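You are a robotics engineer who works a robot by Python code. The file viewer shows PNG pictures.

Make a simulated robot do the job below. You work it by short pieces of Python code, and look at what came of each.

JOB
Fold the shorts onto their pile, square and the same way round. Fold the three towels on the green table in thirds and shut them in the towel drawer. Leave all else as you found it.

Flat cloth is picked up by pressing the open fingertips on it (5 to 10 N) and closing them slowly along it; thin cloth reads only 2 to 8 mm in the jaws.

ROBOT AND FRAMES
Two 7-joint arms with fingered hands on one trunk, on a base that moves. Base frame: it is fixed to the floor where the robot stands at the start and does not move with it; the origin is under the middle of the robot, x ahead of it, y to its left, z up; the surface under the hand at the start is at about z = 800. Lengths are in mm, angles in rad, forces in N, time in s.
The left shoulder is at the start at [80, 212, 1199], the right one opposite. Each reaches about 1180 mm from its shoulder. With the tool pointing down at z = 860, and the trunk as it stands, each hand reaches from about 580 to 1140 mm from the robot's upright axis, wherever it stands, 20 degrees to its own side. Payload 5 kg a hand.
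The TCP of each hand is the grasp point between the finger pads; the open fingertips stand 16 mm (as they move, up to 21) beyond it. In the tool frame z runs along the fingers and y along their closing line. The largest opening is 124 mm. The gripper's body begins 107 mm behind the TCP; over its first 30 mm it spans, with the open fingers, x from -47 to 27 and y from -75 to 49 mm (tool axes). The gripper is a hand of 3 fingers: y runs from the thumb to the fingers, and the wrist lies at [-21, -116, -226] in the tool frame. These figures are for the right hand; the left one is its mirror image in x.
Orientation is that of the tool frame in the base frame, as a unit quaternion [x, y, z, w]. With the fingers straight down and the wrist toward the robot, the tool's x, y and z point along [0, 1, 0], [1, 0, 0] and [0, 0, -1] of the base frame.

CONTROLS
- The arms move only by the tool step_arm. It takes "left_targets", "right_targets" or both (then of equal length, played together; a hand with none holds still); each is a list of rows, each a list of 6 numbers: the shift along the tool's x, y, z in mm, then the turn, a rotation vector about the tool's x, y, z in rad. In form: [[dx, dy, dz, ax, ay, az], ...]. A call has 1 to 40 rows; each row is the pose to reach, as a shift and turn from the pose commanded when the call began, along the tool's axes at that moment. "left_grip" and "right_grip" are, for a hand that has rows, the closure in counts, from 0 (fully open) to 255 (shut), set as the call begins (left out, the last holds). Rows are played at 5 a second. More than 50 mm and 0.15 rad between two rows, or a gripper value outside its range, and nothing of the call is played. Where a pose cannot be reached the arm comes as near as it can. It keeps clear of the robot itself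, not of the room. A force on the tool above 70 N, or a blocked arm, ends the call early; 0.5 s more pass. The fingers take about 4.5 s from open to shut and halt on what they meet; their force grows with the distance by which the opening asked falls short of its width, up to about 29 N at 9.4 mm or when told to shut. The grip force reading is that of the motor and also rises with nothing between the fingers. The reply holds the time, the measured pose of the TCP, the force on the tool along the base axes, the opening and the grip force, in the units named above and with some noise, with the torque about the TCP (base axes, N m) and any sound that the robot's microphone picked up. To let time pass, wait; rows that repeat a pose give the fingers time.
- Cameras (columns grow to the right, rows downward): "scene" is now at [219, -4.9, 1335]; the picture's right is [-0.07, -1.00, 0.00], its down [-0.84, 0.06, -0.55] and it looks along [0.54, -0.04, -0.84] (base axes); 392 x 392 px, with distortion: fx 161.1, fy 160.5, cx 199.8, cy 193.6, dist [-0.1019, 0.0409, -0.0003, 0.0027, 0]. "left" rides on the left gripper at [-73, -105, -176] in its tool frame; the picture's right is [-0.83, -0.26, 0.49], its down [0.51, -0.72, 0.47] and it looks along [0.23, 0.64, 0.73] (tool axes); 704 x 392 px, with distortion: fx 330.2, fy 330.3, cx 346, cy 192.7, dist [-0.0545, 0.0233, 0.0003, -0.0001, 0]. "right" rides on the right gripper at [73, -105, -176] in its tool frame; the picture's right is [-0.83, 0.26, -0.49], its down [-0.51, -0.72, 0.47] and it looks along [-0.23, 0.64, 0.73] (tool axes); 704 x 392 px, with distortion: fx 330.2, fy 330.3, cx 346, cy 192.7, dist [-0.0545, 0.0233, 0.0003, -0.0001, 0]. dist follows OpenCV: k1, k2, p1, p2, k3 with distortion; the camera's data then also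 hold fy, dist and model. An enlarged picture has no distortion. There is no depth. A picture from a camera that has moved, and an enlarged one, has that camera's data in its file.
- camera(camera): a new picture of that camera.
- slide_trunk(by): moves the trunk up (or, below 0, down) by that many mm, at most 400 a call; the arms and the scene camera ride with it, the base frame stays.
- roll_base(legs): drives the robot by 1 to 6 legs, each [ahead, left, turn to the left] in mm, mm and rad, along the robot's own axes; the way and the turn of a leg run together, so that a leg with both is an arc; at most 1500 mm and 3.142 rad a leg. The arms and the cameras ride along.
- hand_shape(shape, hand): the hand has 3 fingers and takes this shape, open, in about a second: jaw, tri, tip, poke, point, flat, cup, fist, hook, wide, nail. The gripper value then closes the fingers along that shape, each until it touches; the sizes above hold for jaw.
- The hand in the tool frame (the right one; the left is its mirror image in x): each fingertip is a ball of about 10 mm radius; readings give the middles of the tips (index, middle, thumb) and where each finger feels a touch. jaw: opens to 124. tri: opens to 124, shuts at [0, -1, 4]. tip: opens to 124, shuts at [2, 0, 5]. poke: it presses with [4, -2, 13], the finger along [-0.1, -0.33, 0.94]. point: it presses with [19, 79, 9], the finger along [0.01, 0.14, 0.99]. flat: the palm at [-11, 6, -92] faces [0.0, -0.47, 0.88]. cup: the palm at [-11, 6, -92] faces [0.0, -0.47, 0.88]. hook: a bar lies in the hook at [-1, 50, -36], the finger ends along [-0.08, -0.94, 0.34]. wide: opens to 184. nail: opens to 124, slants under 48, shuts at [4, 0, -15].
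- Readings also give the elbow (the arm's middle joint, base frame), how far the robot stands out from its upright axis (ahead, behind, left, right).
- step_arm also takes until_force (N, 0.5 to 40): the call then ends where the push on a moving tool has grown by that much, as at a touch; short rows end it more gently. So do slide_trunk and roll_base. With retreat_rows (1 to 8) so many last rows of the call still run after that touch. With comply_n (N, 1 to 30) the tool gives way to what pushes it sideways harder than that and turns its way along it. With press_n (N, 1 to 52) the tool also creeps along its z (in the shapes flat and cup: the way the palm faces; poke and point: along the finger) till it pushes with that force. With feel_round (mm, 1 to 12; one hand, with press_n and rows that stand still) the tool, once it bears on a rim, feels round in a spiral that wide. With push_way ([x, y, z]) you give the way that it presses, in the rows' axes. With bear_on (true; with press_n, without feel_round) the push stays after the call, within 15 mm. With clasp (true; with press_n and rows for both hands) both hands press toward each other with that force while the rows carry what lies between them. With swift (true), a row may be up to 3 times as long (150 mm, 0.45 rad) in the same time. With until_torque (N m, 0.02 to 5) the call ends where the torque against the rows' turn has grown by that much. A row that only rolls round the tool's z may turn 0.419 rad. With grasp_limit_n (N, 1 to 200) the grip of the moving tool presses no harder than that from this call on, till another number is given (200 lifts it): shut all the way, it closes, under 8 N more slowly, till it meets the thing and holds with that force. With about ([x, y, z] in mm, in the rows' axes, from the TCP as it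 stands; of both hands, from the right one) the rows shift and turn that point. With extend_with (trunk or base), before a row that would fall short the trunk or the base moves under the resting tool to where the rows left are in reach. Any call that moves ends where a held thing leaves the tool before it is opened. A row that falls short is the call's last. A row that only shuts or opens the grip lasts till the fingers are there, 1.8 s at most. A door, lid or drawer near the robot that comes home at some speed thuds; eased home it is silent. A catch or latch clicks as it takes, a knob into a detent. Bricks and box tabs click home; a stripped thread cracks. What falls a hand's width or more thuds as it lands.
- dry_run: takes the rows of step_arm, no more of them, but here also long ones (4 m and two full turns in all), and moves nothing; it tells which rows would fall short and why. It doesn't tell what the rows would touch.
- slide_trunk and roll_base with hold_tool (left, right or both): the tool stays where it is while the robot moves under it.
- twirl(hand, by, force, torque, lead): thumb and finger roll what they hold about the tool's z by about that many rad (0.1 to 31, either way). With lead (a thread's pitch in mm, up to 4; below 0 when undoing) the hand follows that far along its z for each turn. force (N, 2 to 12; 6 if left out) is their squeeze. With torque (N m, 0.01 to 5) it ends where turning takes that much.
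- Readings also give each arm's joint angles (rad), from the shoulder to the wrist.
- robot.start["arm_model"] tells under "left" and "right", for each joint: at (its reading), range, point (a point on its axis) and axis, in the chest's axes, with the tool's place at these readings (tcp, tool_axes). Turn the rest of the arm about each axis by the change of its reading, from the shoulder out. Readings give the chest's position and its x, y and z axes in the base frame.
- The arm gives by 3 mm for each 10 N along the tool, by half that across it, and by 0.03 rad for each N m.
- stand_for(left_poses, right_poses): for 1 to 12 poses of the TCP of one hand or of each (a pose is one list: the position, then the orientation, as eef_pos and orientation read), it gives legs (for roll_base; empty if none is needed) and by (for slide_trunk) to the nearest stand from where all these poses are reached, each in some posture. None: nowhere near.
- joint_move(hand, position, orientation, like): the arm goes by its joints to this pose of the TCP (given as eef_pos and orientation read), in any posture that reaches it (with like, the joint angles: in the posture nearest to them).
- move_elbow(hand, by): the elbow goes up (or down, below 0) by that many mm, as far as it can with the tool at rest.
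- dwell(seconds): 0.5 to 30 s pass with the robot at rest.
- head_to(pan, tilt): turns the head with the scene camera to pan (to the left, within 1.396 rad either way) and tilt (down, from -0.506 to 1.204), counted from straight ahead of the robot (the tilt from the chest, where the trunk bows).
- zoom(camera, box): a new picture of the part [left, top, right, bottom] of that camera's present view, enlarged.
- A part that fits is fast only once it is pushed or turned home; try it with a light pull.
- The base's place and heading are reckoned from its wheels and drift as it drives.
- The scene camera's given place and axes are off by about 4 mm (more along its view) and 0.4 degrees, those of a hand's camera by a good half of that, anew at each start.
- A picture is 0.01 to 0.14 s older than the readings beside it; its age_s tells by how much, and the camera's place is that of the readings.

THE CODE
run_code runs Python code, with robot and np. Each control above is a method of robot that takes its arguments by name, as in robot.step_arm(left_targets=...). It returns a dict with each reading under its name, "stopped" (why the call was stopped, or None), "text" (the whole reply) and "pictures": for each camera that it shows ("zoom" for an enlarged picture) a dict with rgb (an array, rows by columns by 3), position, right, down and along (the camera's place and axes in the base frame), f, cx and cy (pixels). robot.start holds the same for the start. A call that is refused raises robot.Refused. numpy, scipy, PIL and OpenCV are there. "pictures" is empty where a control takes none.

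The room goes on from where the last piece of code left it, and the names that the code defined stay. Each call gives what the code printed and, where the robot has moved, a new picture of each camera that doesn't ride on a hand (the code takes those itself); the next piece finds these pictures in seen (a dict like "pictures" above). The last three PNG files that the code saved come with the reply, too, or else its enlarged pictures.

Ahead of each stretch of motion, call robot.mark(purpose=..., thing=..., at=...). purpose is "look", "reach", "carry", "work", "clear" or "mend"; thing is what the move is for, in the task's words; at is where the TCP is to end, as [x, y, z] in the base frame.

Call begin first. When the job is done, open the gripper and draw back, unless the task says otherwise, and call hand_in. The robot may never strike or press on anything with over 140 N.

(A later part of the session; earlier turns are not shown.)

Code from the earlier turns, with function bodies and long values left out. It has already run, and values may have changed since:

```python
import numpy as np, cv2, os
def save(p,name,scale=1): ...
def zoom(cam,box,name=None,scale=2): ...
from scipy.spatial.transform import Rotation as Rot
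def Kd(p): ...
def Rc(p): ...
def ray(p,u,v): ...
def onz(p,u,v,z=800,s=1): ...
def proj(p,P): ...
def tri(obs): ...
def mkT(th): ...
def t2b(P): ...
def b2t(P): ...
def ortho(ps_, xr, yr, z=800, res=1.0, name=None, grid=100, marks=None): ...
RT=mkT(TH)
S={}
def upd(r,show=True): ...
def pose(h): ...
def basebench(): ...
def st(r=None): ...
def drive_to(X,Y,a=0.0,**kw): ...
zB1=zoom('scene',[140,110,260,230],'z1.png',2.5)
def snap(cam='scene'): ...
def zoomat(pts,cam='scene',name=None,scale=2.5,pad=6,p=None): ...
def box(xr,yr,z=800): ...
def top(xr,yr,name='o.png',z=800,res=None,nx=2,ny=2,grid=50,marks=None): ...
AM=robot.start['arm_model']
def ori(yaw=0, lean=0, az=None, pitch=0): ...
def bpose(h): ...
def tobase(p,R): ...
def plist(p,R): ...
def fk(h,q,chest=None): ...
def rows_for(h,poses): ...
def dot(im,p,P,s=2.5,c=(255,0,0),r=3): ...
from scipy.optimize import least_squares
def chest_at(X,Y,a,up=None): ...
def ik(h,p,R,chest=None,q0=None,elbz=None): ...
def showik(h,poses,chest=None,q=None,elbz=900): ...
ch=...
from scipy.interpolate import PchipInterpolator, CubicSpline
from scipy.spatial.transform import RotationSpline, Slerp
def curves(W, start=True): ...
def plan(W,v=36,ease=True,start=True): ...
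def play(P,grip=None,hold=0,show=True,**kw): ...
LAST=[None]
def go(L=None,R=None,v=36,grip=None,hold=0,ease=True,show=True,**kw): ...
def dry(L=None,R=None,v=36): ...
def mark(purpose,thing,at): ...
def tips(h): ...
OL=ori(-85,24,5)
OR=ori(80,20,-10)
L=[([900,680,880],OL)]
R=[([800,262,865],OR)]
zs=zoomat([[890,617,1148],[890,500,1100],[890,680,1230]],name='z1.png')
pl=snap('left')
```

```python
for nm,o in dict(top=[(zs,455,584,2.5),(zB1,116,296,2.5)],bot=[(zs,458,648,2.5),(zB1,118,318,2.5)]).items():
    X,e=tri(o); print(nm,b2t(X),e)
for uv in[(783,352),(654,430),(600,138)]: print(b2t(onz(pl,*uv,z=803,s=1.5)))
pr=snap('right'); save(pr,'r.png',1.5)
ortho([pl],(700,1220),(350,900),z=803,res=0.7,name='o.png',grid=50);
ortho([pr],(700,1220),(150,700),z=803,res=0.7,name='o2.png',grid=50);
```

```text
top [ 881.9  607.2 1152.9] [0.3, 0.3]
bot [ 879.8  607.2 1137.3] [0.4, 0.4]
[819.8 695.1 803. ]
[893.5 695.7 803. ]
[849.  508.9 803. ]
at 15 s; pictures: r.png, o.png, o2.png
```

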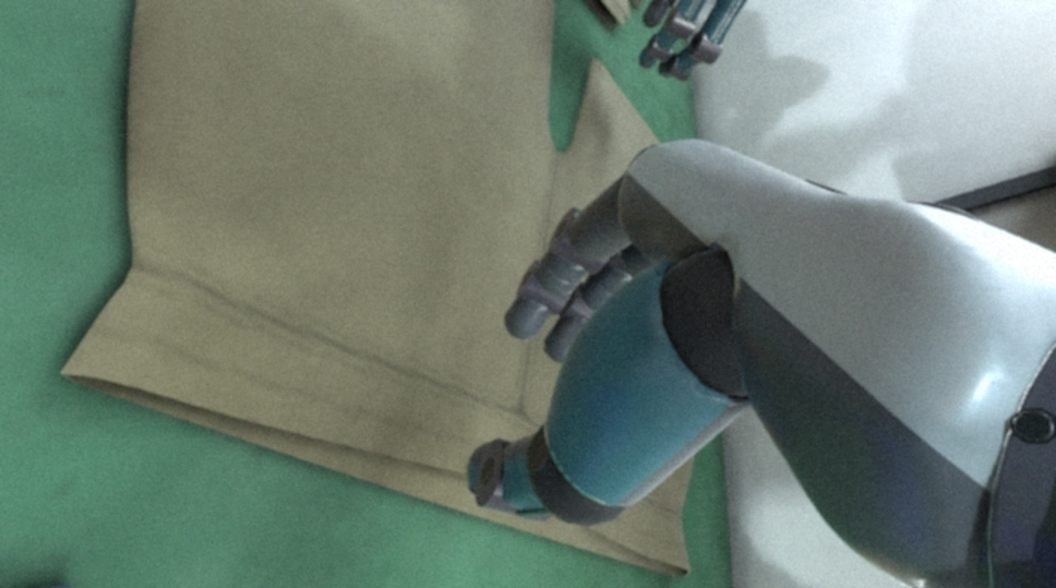

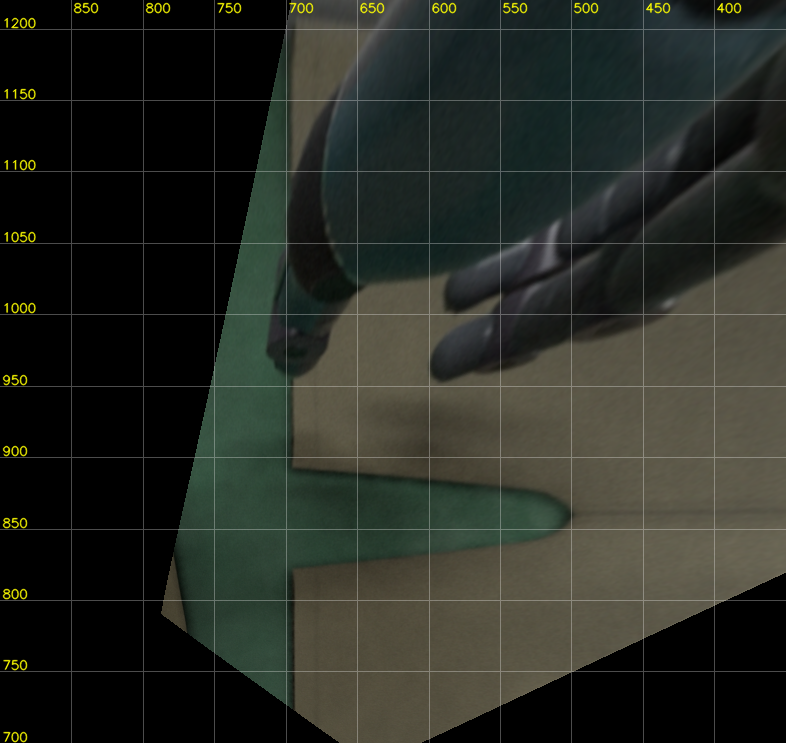

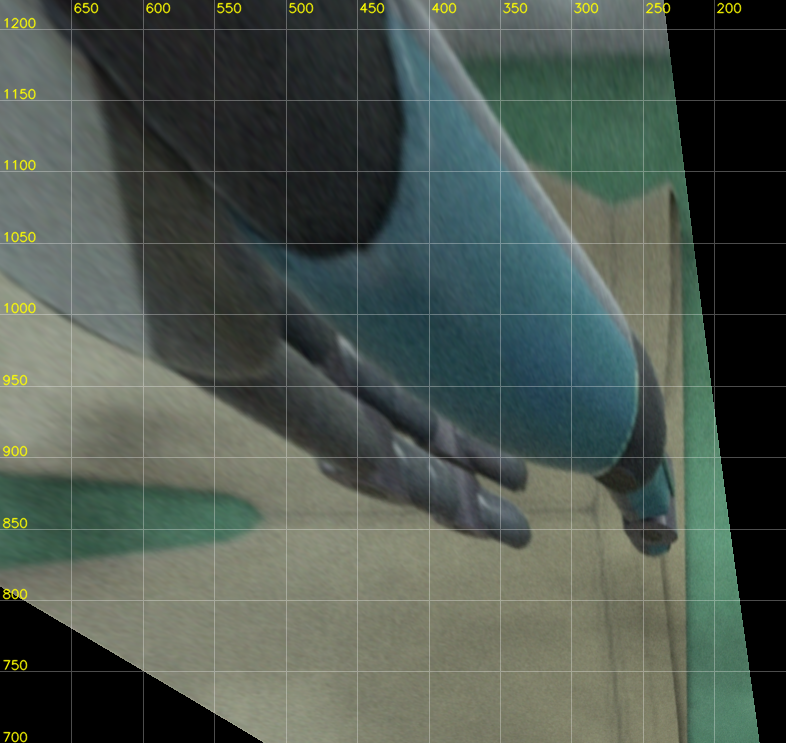

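```python
mark('reach','shorts',[1138,668,820])
drive_to(180,465,0.0,hold_tool='right')
T2=top((800,1220),(150,800),z=805,nx=1,ny=2,name='o.png')
pl=snap('left'); save(pl,'l.png',1.5)
```

```text
leg [199.6   3.7] 0.013
L [1093.8  694.1  880.4] z [0.4, 0.04, -0.92] y [0.1, -0.99, 0.0] F [-0.1  0.2  0.3] w 50.5 gf 0.0 elb [ 575.9  860.4 1034.9]
R [795.8 261.5 865.8] z [0.34, -0.06, -0.94] y [0.18, 0.98, 0.0] F [ 0.   0.  -1.5] w 52.1 gf 0.1 elb [ 369.8 -109.5 1031. ]
t 19.2 base [174.334, 469.601, -0.002] trunk [-494.0, 69.0]
at 19 s; pictures: scene, o.png, l.png
```

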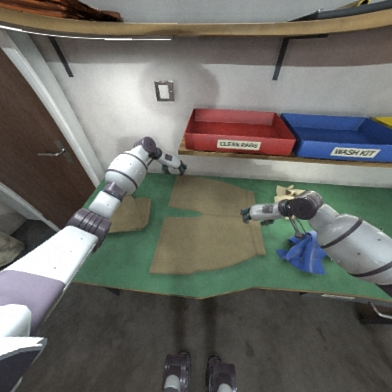

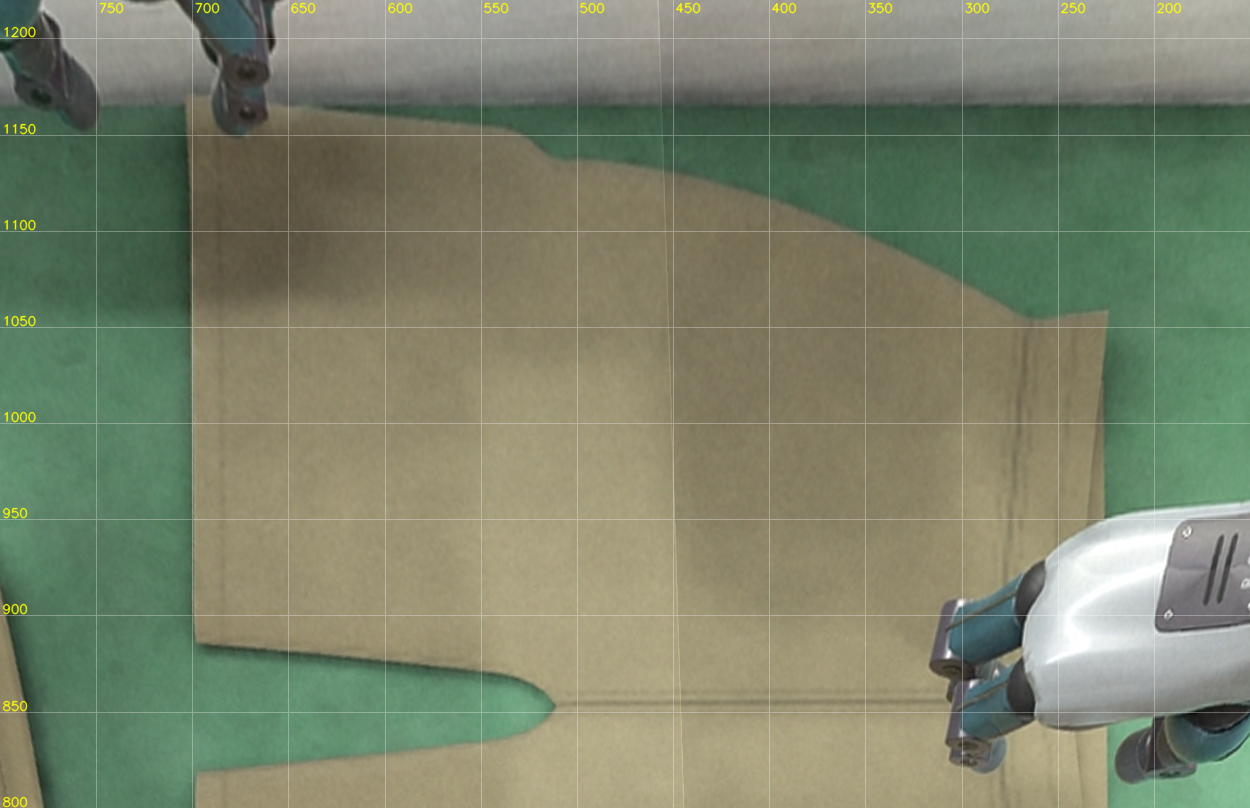

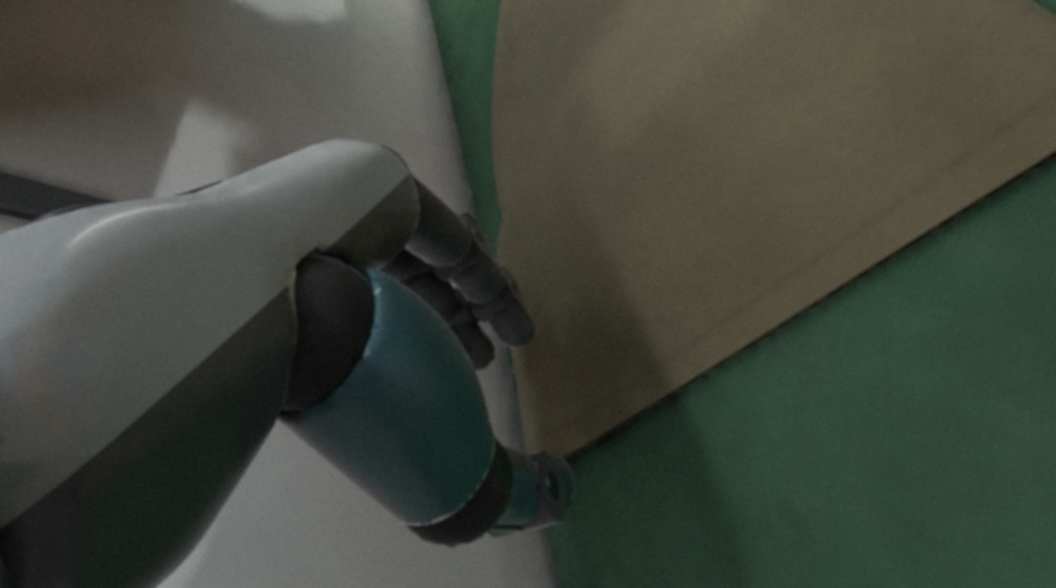

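```python
OL=ori(-85,24,5,pitch=2.7); OR=ori(80,20,-10,pitch=2.7)
L=[([1115,675,862],OL),([1134,659,836],OL)]; R=[([890,262,846],OR),([1030,263,836],OR)]
if dry(L,R):
    mark('reach','shorts',[1134,659,820])
    go(L,R,grip=172)
    print(tips('left'),tips('right'),sep='\n')
    def press(hands,n=7,rows=6,grip=None,shift=None,**kw):
        a={}
        for h in hands:
            p,R=bpose(h); d=np.zeros(3) if shift is None else R.inv().apply(np.array(shift[h],float))
            a[h+'_targets']=[[*map(float,d*min(1,(i+1)/max(1,rows-2))),0,0,0] for i in range(rows)]
            if grip is not None: a[h+'_grip']=int(grip)
        r=robot.step_arm(**a,press_n=n,**kw); upd(r); LAST[0]=r; return r
    save(snap('left'),'l.png',1.5); save(snap('right'),'r.png',1.5)
```

```text
dry 8 rows: every row is in reach
  > left joints allow a turn about the tool's z of: [0.524, -3.84]
  > right joints allow a turn about the tool's z of: [4.712, -2.269]
L [1134.1  658.2  835.6] z [0.41, -0.01, -0.91] y [0.07, -1.0, 0.04] F [-0.1 -0.4  0.4] w 41.2 gf 0.0 elb [ 610.8  806.3 1051.9]
R [1030.5  263.   835.9] z [0.34, -0.01, -0.94] y [0.16, 0.99, 0.04] F [-0.2  0.3 -1.2] w 39.1 gf 0.0 elb [ 531.8   18.8 1023. ]
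t 21.2 base [174.425, 469.56, -0.004] trunk [-494.0, 69.0]
[[1130.1  627.6  828.5]
 [1152.7  629.2  838.9]
 [1133.2  688.1  831.3]]
[[1028.8  293.8  830. ]
 [1050.5  290.1  837. ]
 [1026.9  232.8  831.4]]
at 21 s; pictures: scene, l.png, r.png
```

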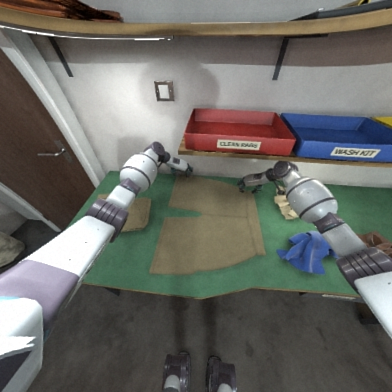

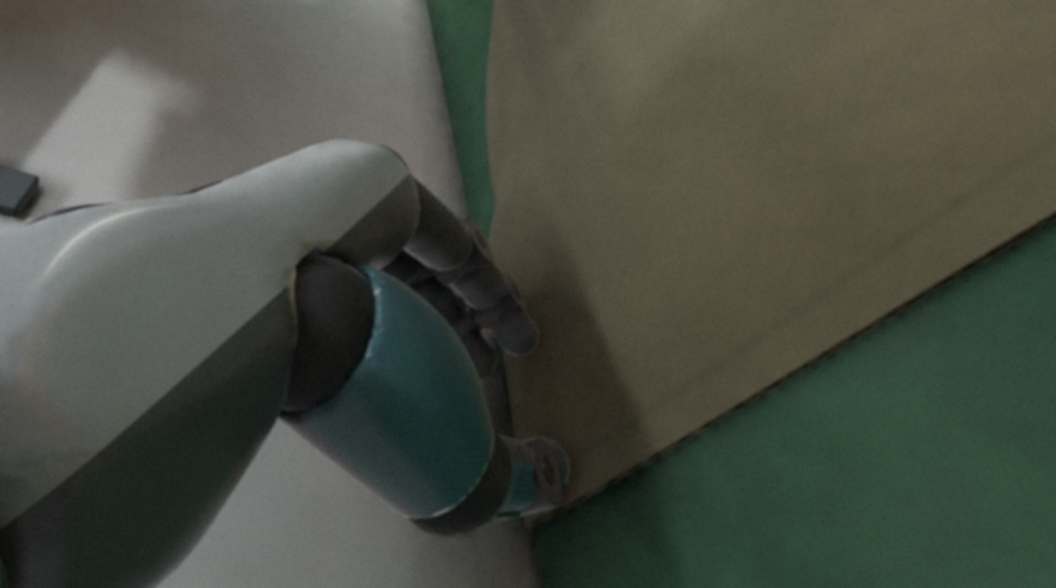

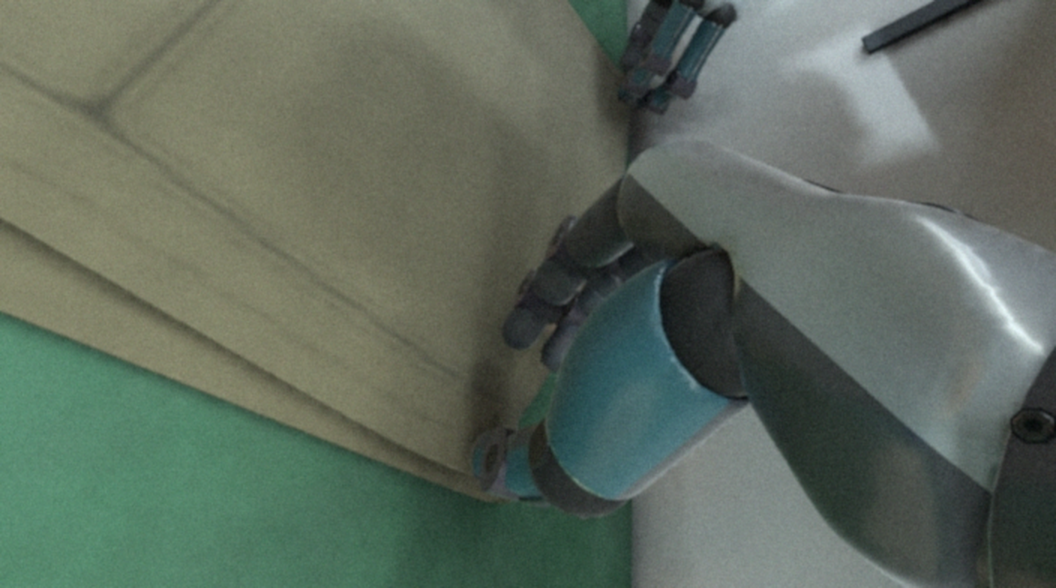

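```python
mark('work','shorts',[1131,659,818])
r=go([([1130,659,819],OL)],[([1030,263,818],OR)],v=5,until_force=4,ease=False)
r=press(['left','right'],7,6)
print(tips('left'),tips('right'),sep='\n')
save(snap('left'),'l.png',1.5); save(snap('right'),'r.png',1.5)
```

```text
STOPPED: stopped in row 4 (right hand): the force on the tool changed by as much as was asked; the commanded pose now lies on the row's line, as far along as the tool got
  > left joints allow a turn about the tool's z of: [0.524, -3.84]
  > right joints allow a turn about the tool's z of: [4.712, -2.269]
  > stopped in row 4 (right hand): the force on the tool changed by as much as was asked; the commanded pose now lies on the row's line, as far along as the tool got
L [1131.1  659.6  825.4] z [0.41, -0.01, -0.91] y [0.07, -1.0, 0.04] F [ 0.2 -0.2  0.9] w 41.9 gf 0.1 elb [ 608.5  806.  1047. ]
R [1029.1  262.8  823.4] z [0.34, -0.02, -0.94] y [0.16, 0.99, 0.04] F [0.2 0.  1.6] w 39.4 gf 0.1 elb [ 529.5   21.3 1017.9]
t 22.6 base [174.516, 469.518, -0.004] trunk [-494.0, 69.0]
  > left joints allow a turn about the tool's z of: [0.524, -3.84]
  > right joints allow a turn about the tool's z of: [4.712, -2.269]
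L [1132.4  657.5  825.1] z [0.41, -0.02, -0.91] y [0.07, -1.0, 0.05] F [-2.2 -2.4  5.8] w 34.7 gf 3.1 elb [ 611.4  802.6 1050.1]
R [1029.9  262.5  822.6] z [0.35, -0.02, -0.94] y [0.16, 0.99, 0.04] F [-1.   0.1  5.3] w 40.6 gf 0.1 elb [ 530.3   22.9 1017.9]
t 24.4 base [174.516, 469.518, -0.004] trunk [-494.0, 69.0]
[[1128.2  628.9  818.5]
 [1150.3  633.3  827.6]
 [1131.5  680.   820.4]]
[[1028.2  293.2  815.7]
 [1049.9  289.6  823.8]
 [1025.8  231.8  818.7]]
at 24 s; pictures: scene, l.png, r.png
```

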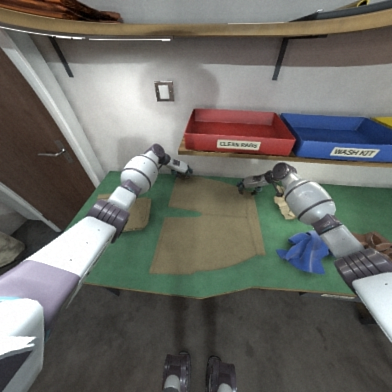

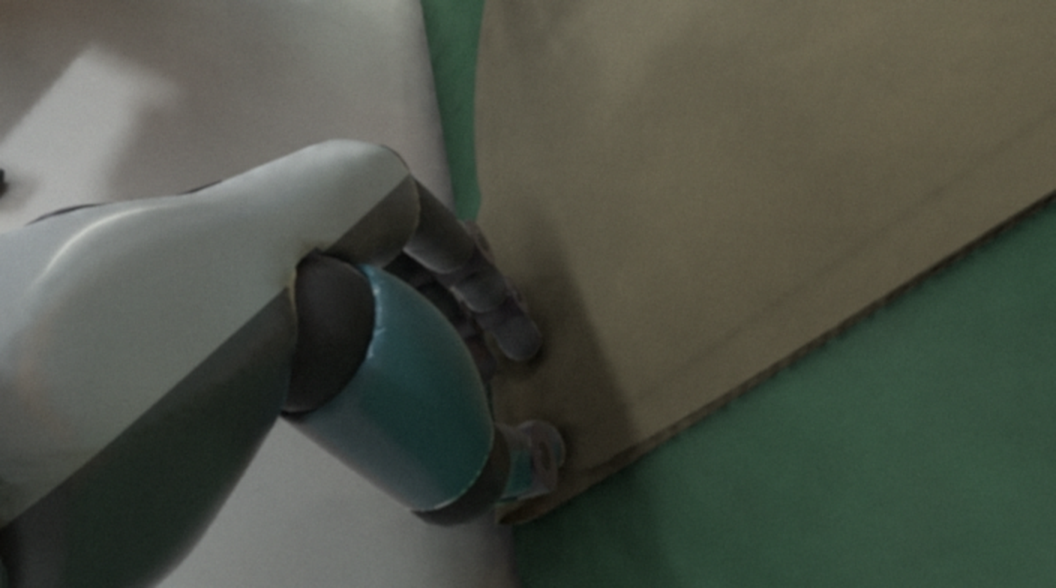

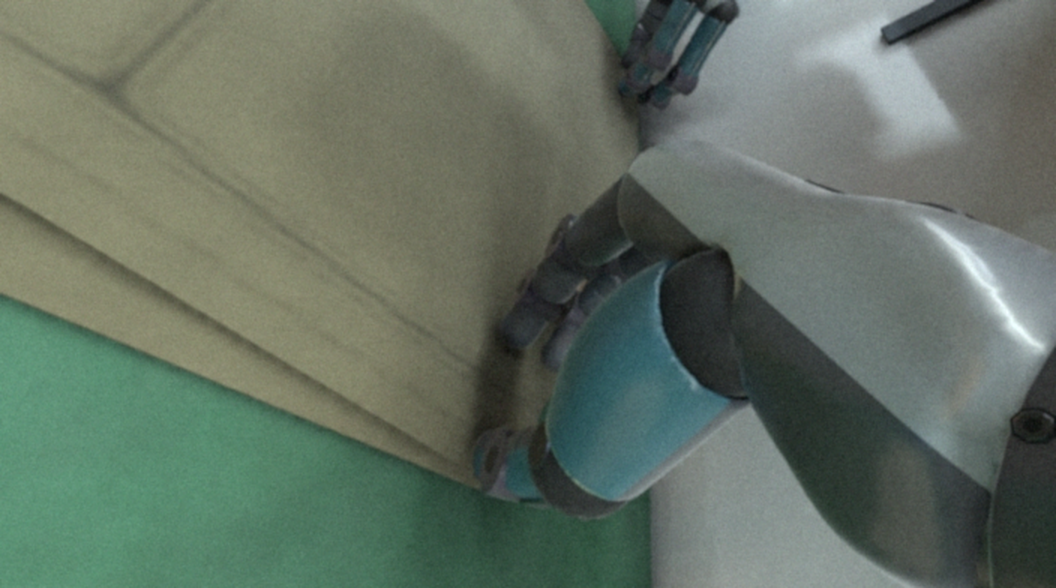

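```python
r=press(['left','right'],7,12,grip=255,shift=dict(left=[0,-6,0],right=[0,6,0]))
print(S['left_fingertips'],S['right_fingertips'],tips('left'),tips('right'),sep='\n')
save(snap('left'),'l.png',1.5); save(snap('right'),'r.png',1.5)
zoomat(box((1000,1170),(200,720)),name='z1.png');
```

```text
STOPPED: stopped in row 3 (left hand): the held thing left the tool; the commanded pose is now the measured one
  > left joints allow a turn about the tool's z of: [0.524, -3.84]
  > right joints allow a turn about the tool's z of: [4.712, -2.269]
  > stopped in row 3 (left hand): the held thing left the tool; the commanded pose is now the measured one
L [1133.3  657.4  824.9] z [0.41, -0.02, -0.91] y [0.07, -1.0, 0.05] F [-1.7  0.9  3.8] w 10.8 gf 0.0 elb [ 610.5  803.1 1049. ]
R [1030.7  264.1  823.5] z [0.35, -0.01, -0.94] y [0.16, 0.99, 0.04] F [-0.2 -0.2  1.2] w 18.6 gf 0.1 elb [ 530.3   22.9 1017.9]
t 25.6 base [174.558, 469.609, -0.002] trunk [-494.0, 69.0]
[[-8.3, 15.5, 4.4], [15.7, 14.5, 5.0], [-0.1, -13.1, 3.2]]
[[9.0, 23.8, 4.6], [-14.9, 13.6, 5.1], [1.1, -21.0, 4.0]]
[[1128.6  641.2  818.2]
 [1150.6  644.1  827.5]
 [1133.7  670.4  821.3]]
[[1027.7  289.   817.1]
 [1048.4  275.   824.4]
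 [1027.7  243.5  818.4]]
at 26 s; pictures: scene, l.png, r.png, z1.png
```

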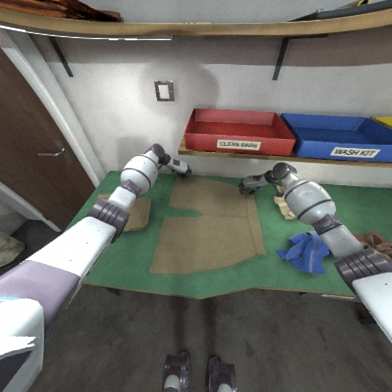

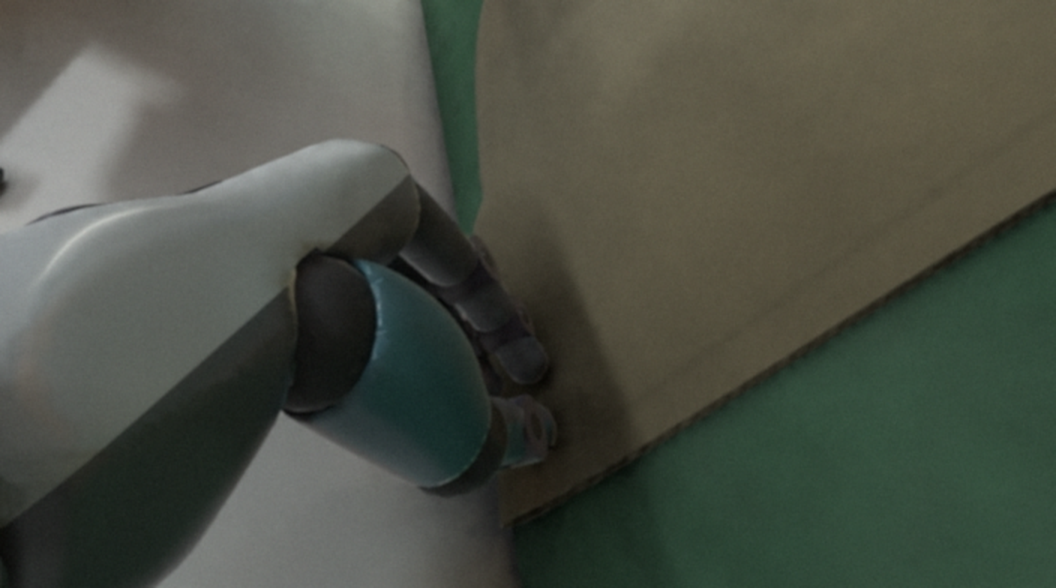

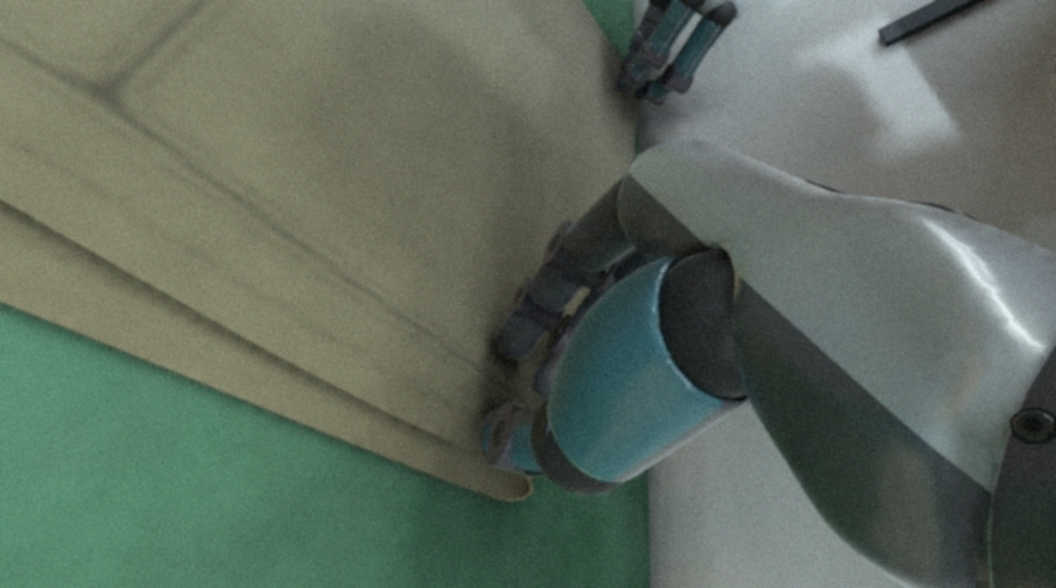

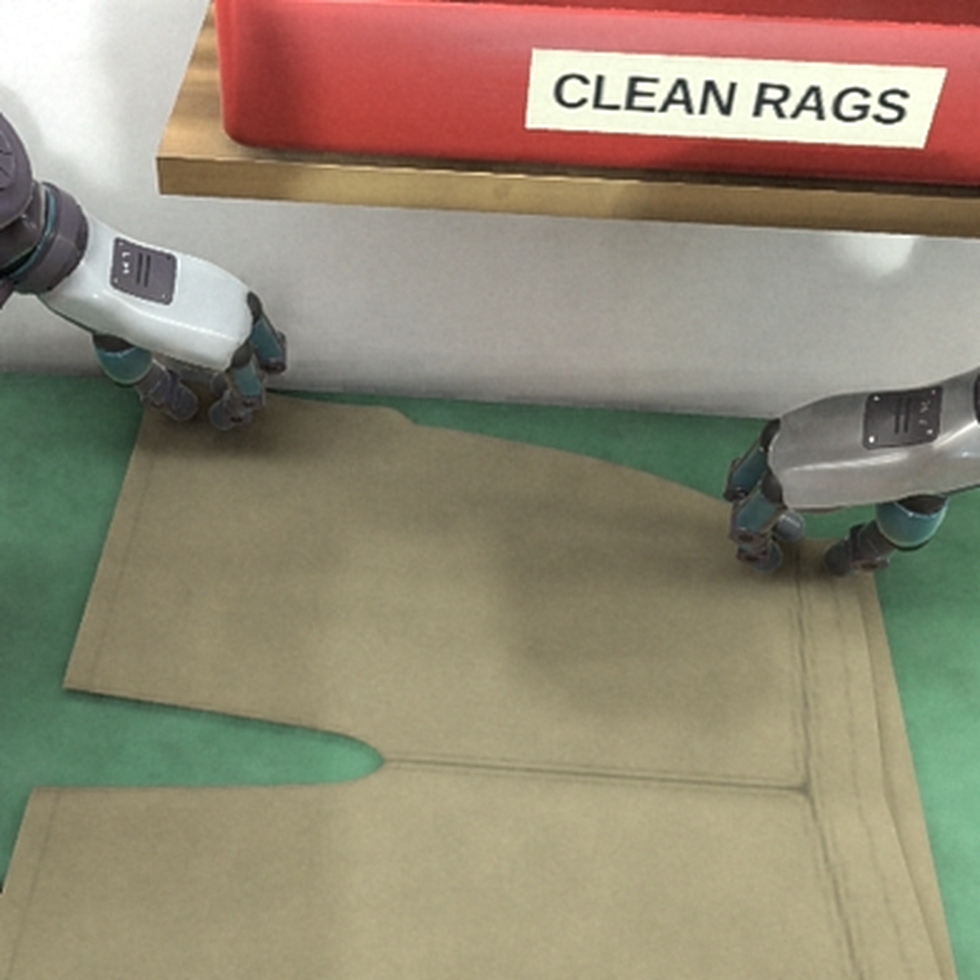

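```python
r=press(['left','right'],8,8,grip=255)
print(S['left_fingertips'],S['right_fingertips'],tips('left'),tips('right'),sep='\n')
zoomat(box((1080,1170),(600,720)),name='z2.png');
zoomat(box((980,1090),(200,320)),name='z1.png');
save(snap('right'),'r.png',1.5)
```

```text
> left joints allow a turn about the tool's z of: [0.524, -3.84]
  > right joints allow a turn about the tool's z of: [4.712, -2.269]
L [1135.5  656.9  827.1] z [0.42, -0.02, -0.91] y [0.07, -1.0, 0.05] F [ 5.1 -2.6 11.3] w 0.0 gf 28.8 elb [ 611.8  801.6 1050. ]
R [1031.6  266.5  821.4] z [0.35, -0.01, -0.94] y [0.16, 0.99, 0.05] F [-0.3  3.4  7.8] w 0.0 gf 29.3 elb [ 530.7   26.  1017.1]
t 27.6 base [174.558, 469.609, -0.004] trunk [-494.0, 69.0]
[[-8.9, 7.0, 5.9], [16.7, 0.3, 3.4], [-0.4, -3.1, 2.3]]
[[8.1, 20.7, 3.7], [-14.5, -3.9, 1.6], [1.8, 1.0, 1.5]]
[[1130.4  649.   818.4]
 [1152.   657.9  831. ]
 [1135.8  659.9  824.7]]
[[1028.6  288.2  816.2]
 [1044.9  260.2  824.7]
 [1030.6  267.8  819.4]]
at 28 s; pictures: scene, z2.png, z1.png, r.png
```

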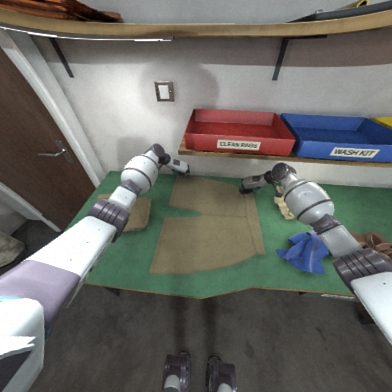

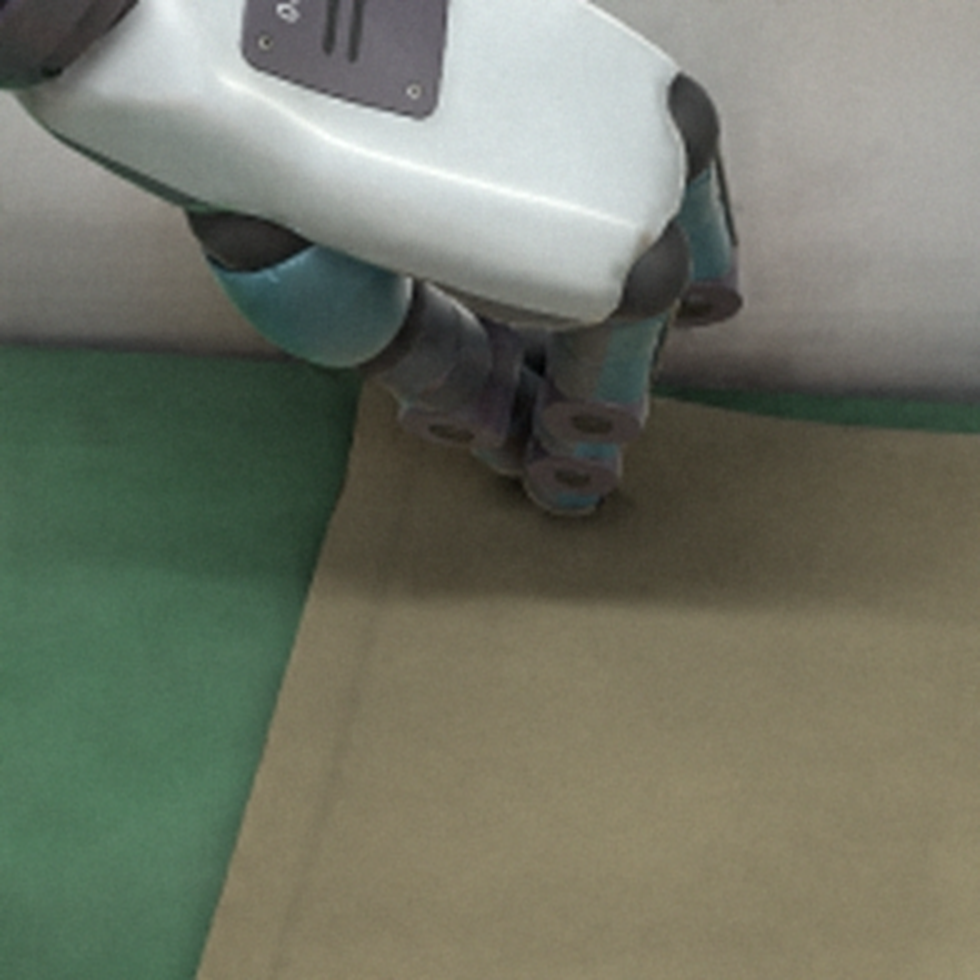

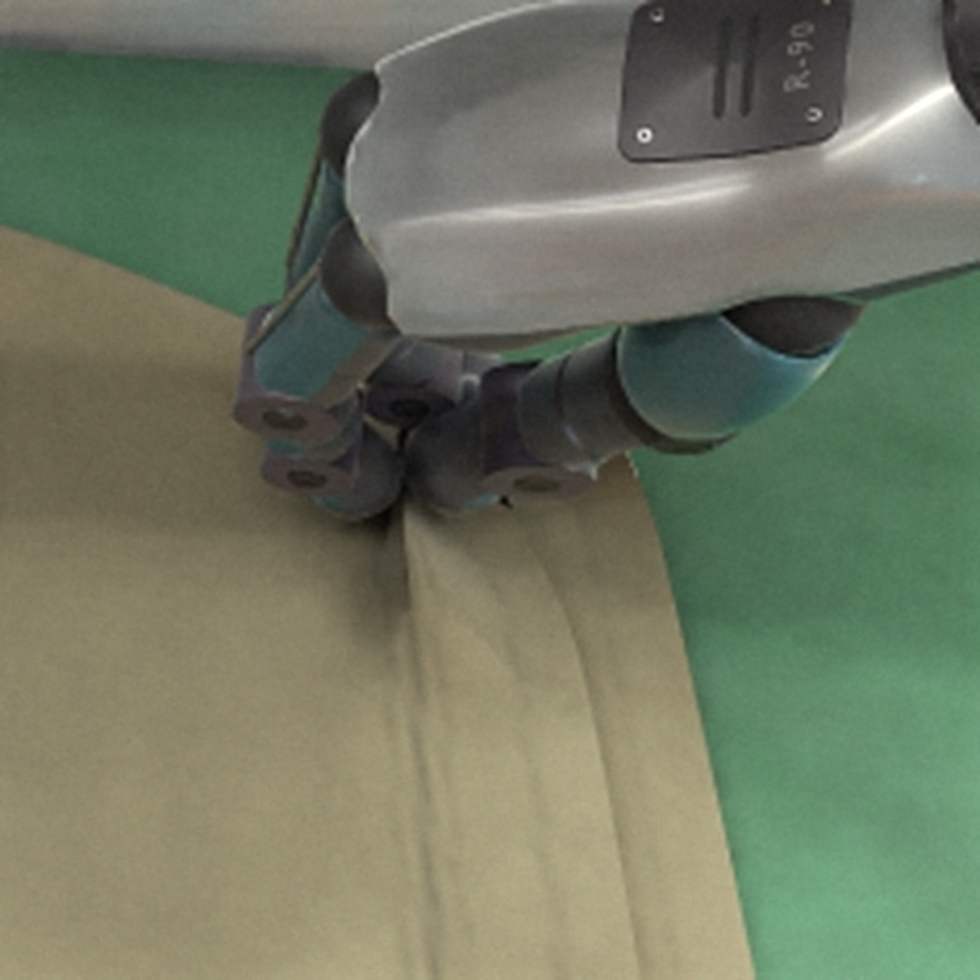

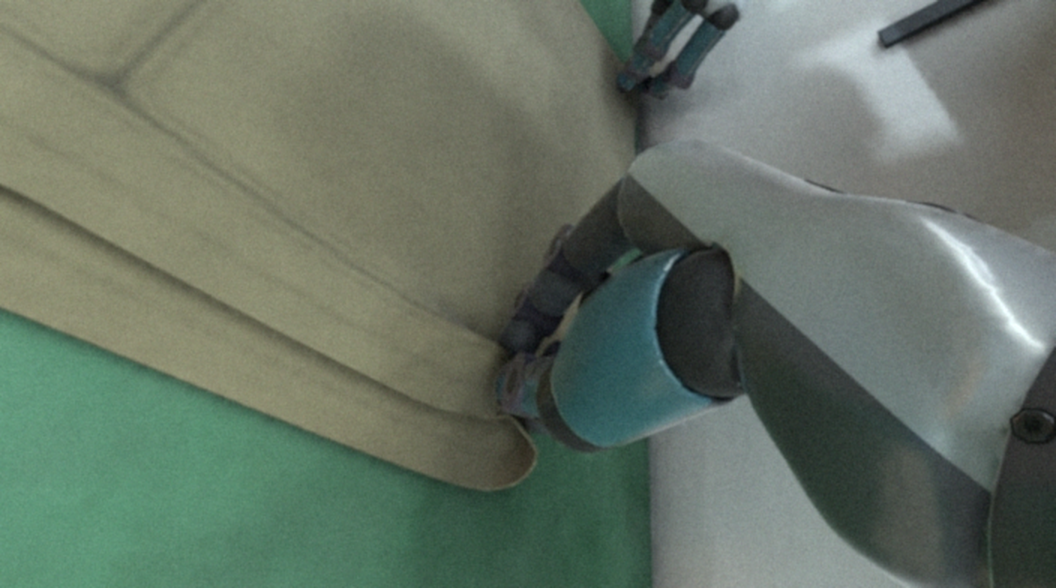

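```python
mark('work','shorts',[1128,657,842])
go([([1128,657,842],OL)],None,v=8)
print(S['left_fingertips'])
zoomat(box((1080,1170),(600,720)),name='z2.png');
save(snap('left'),'l.png',1.5)
```

```text
> left joints allow a turn about the tool's z of: [0.698, -4.014]
L [1127.1  657.6  834.9] z [0.4, -0.01, -0.92] y [0.06, -1.0, 0.04] F [-0.4  0.4 -0.1] w 0.0 gf 28.5 elb [ 608.3  808.4 1048. ]
R [1031.9  266.5  821.4] z [0.35, -0.0, -0.94] y [0.16, 0.99, 0.05] F [-2.8  2.8  7.6] w 0.0 gf 29.3 elb [ 531.6   25.8 1017. ]
t 29.4 base [174.558, 469.609, -0.004] trunk [-494.0, 69.0]
[[-10.3, 7.2, 6.1], [16.7, 0.3, 3.4], [-0.4, -3.1, 2.3]]
at 30 s; pictures: scene, z2.png, l.png
```

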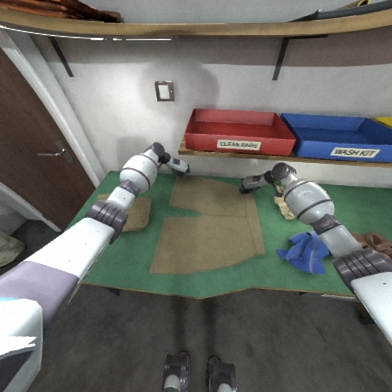

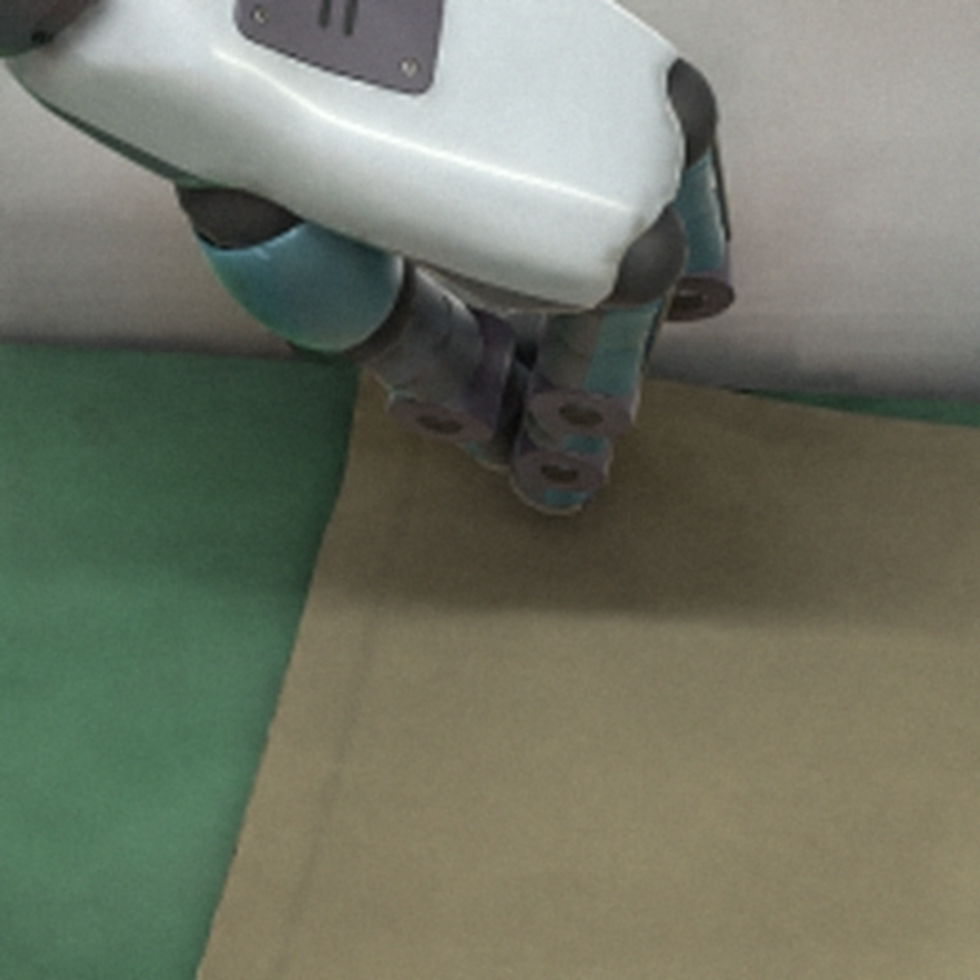

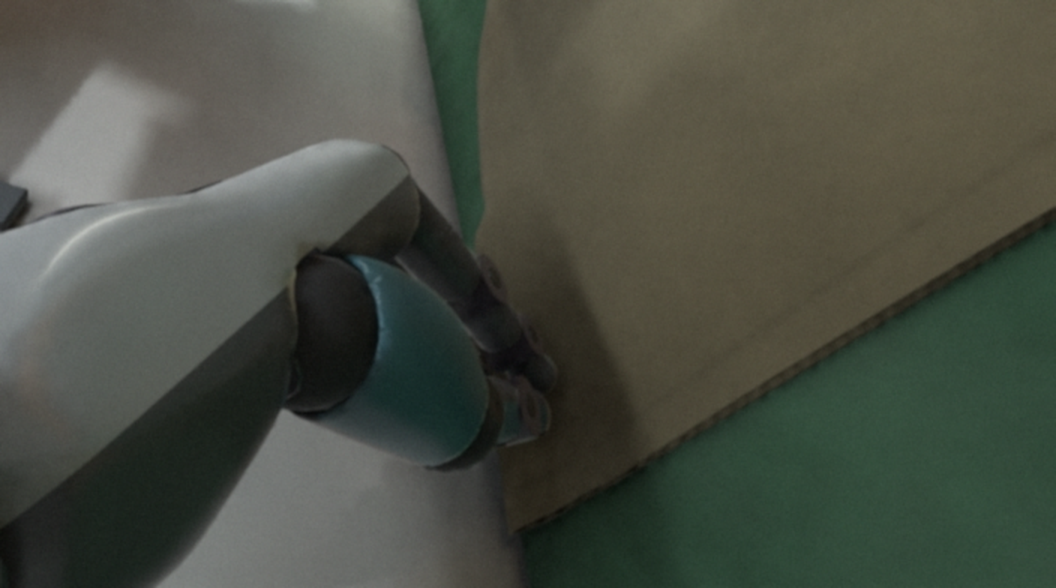

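```python
mark('work','shorts',[1105,657,870])
go([([1105,657,870],OL)],[([1008,265,857],OR)],v=12)
print(S['left_fingertips'],S['right_fingertips'])
zoomat(box((1000,1170),(200,720)),name='z1.png');
save(snap('left'),'l.png',1.5);save(snap('right'),'r.png',1.5)
```

```text
> left joints allow a turn about the tool's z of: [1.745, -4.538]
  > right joints allow a turn about the tool's z of: [4.887, -2.443]
L [1105.1  656.4  870.1] z [0.4, -0.01, -0.91] y [0.07, -1.0, 0.04] F [-0.1  0.4  0. ] w 0.0 gf 28.9 elb [ 588.8  832.8 1033.9]
R [1009.2  263.2  852.5] z [0.34, -0.02, -0.94] y [0.16, 0.99, 0.04] F [ 0.3  0.9 -0.1] w 0.0 gf 29.3 elb [ 518.2    3.3 1022. ]
t 32.4 base [174.558, 469.609, -0.004] trunk [-494.0, 69.0]
[[-8.2, 7.1, 4.0], [14.6, 3.6, 4.6], [2.1, -4.4, 2.1]] [[8.1, 20.7, 3.7], [-13.7, -5.1, 1.6], [1.8, 1.0, 1.5]]
at 34 s; pictures: scene, z1.png, l.png, r.png
```

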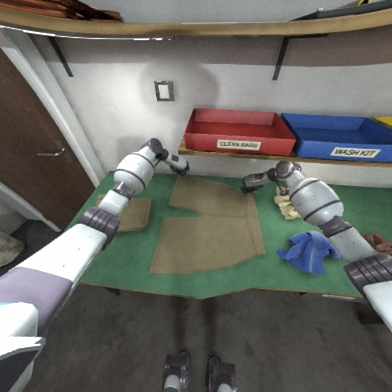

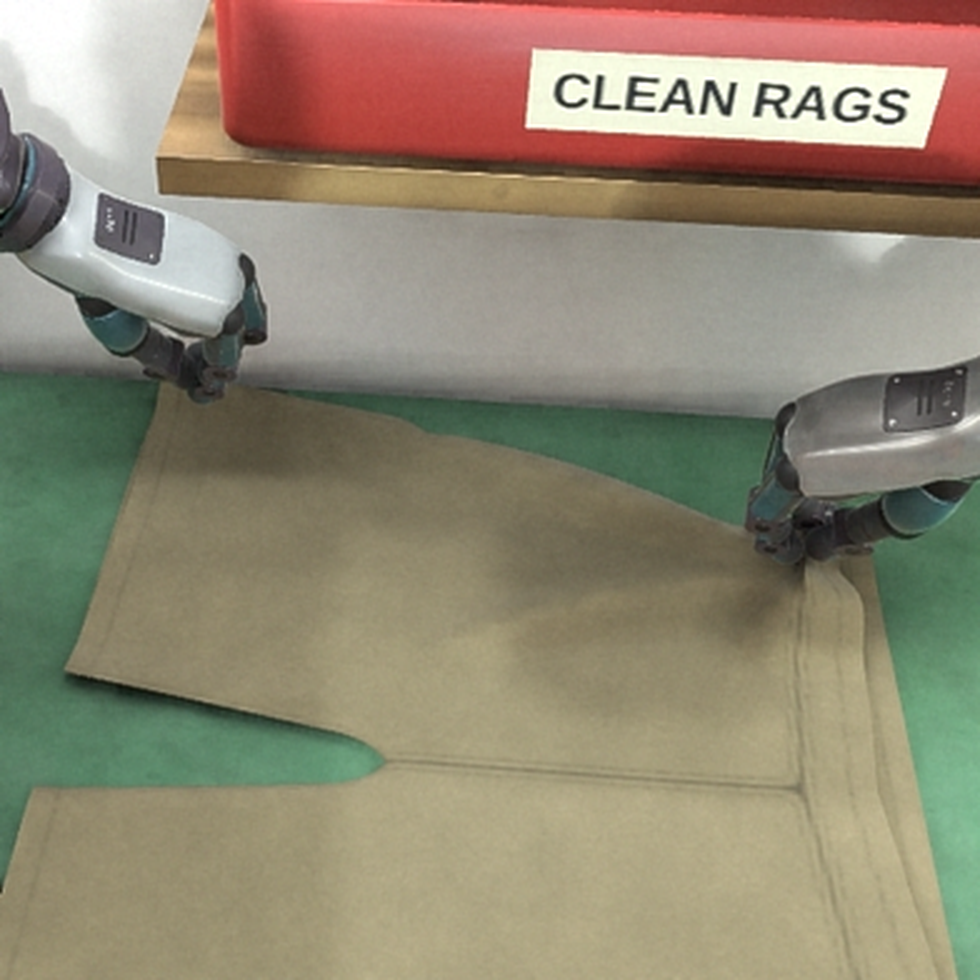

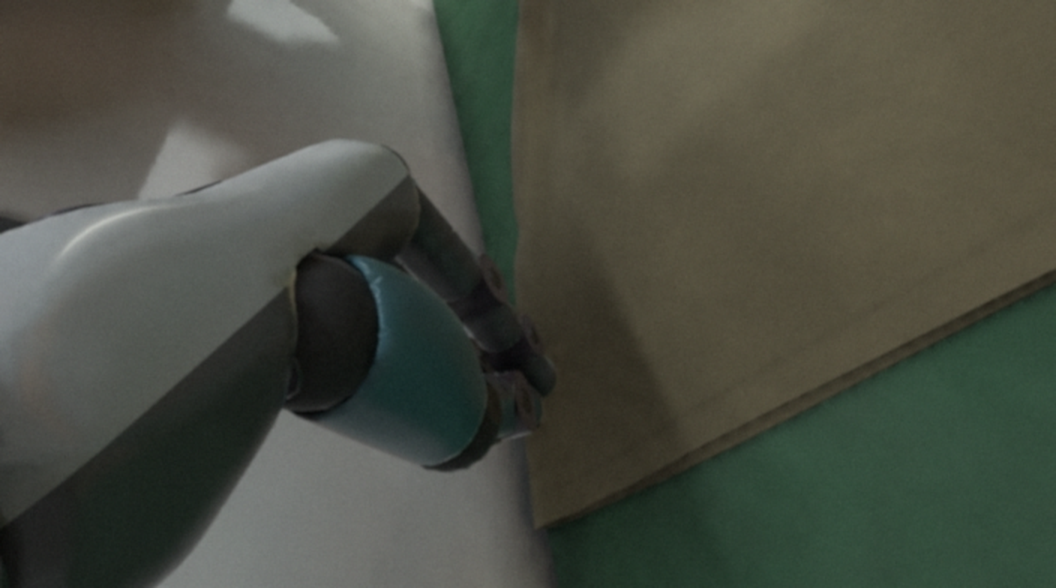

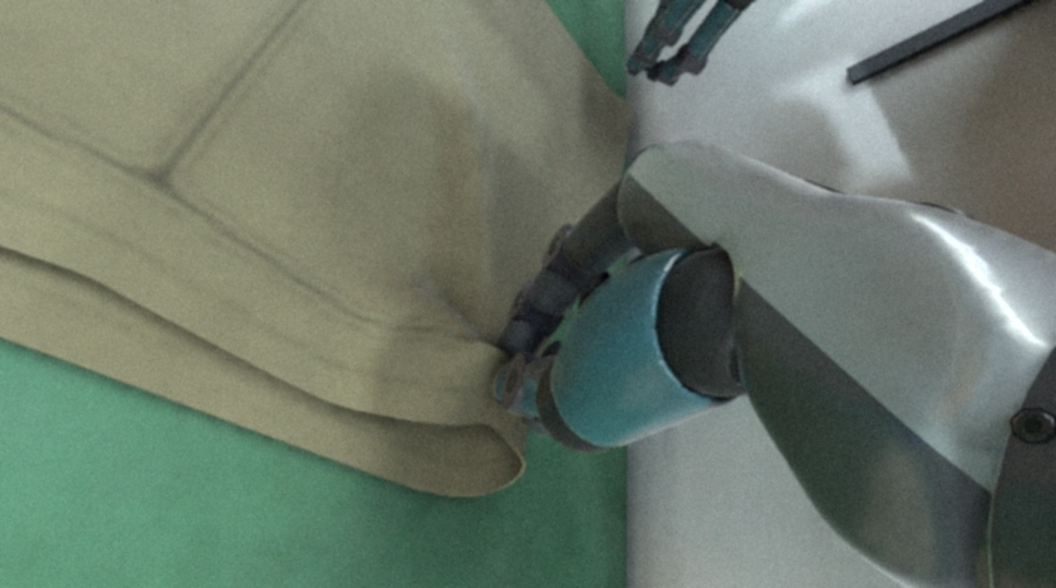

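```python
T2=top((800,1220),(150,800),z=806,nx=1,ny=2,name='o.png')
pl=snap('left')
for uv in[(537,528),(800,405),(517,240)]: print(b2t(onz(pl,*uv,z=807,s=1.5)))
zl=zoom('left',[280,200,560,392],'l.png',1.5)
```

```text
[1183.5  688.5  807. ]
[1025.3  696.1  807. ]
[1142.3  499.2  807. ]
at 37 s; pictures: o.png, l.png
```

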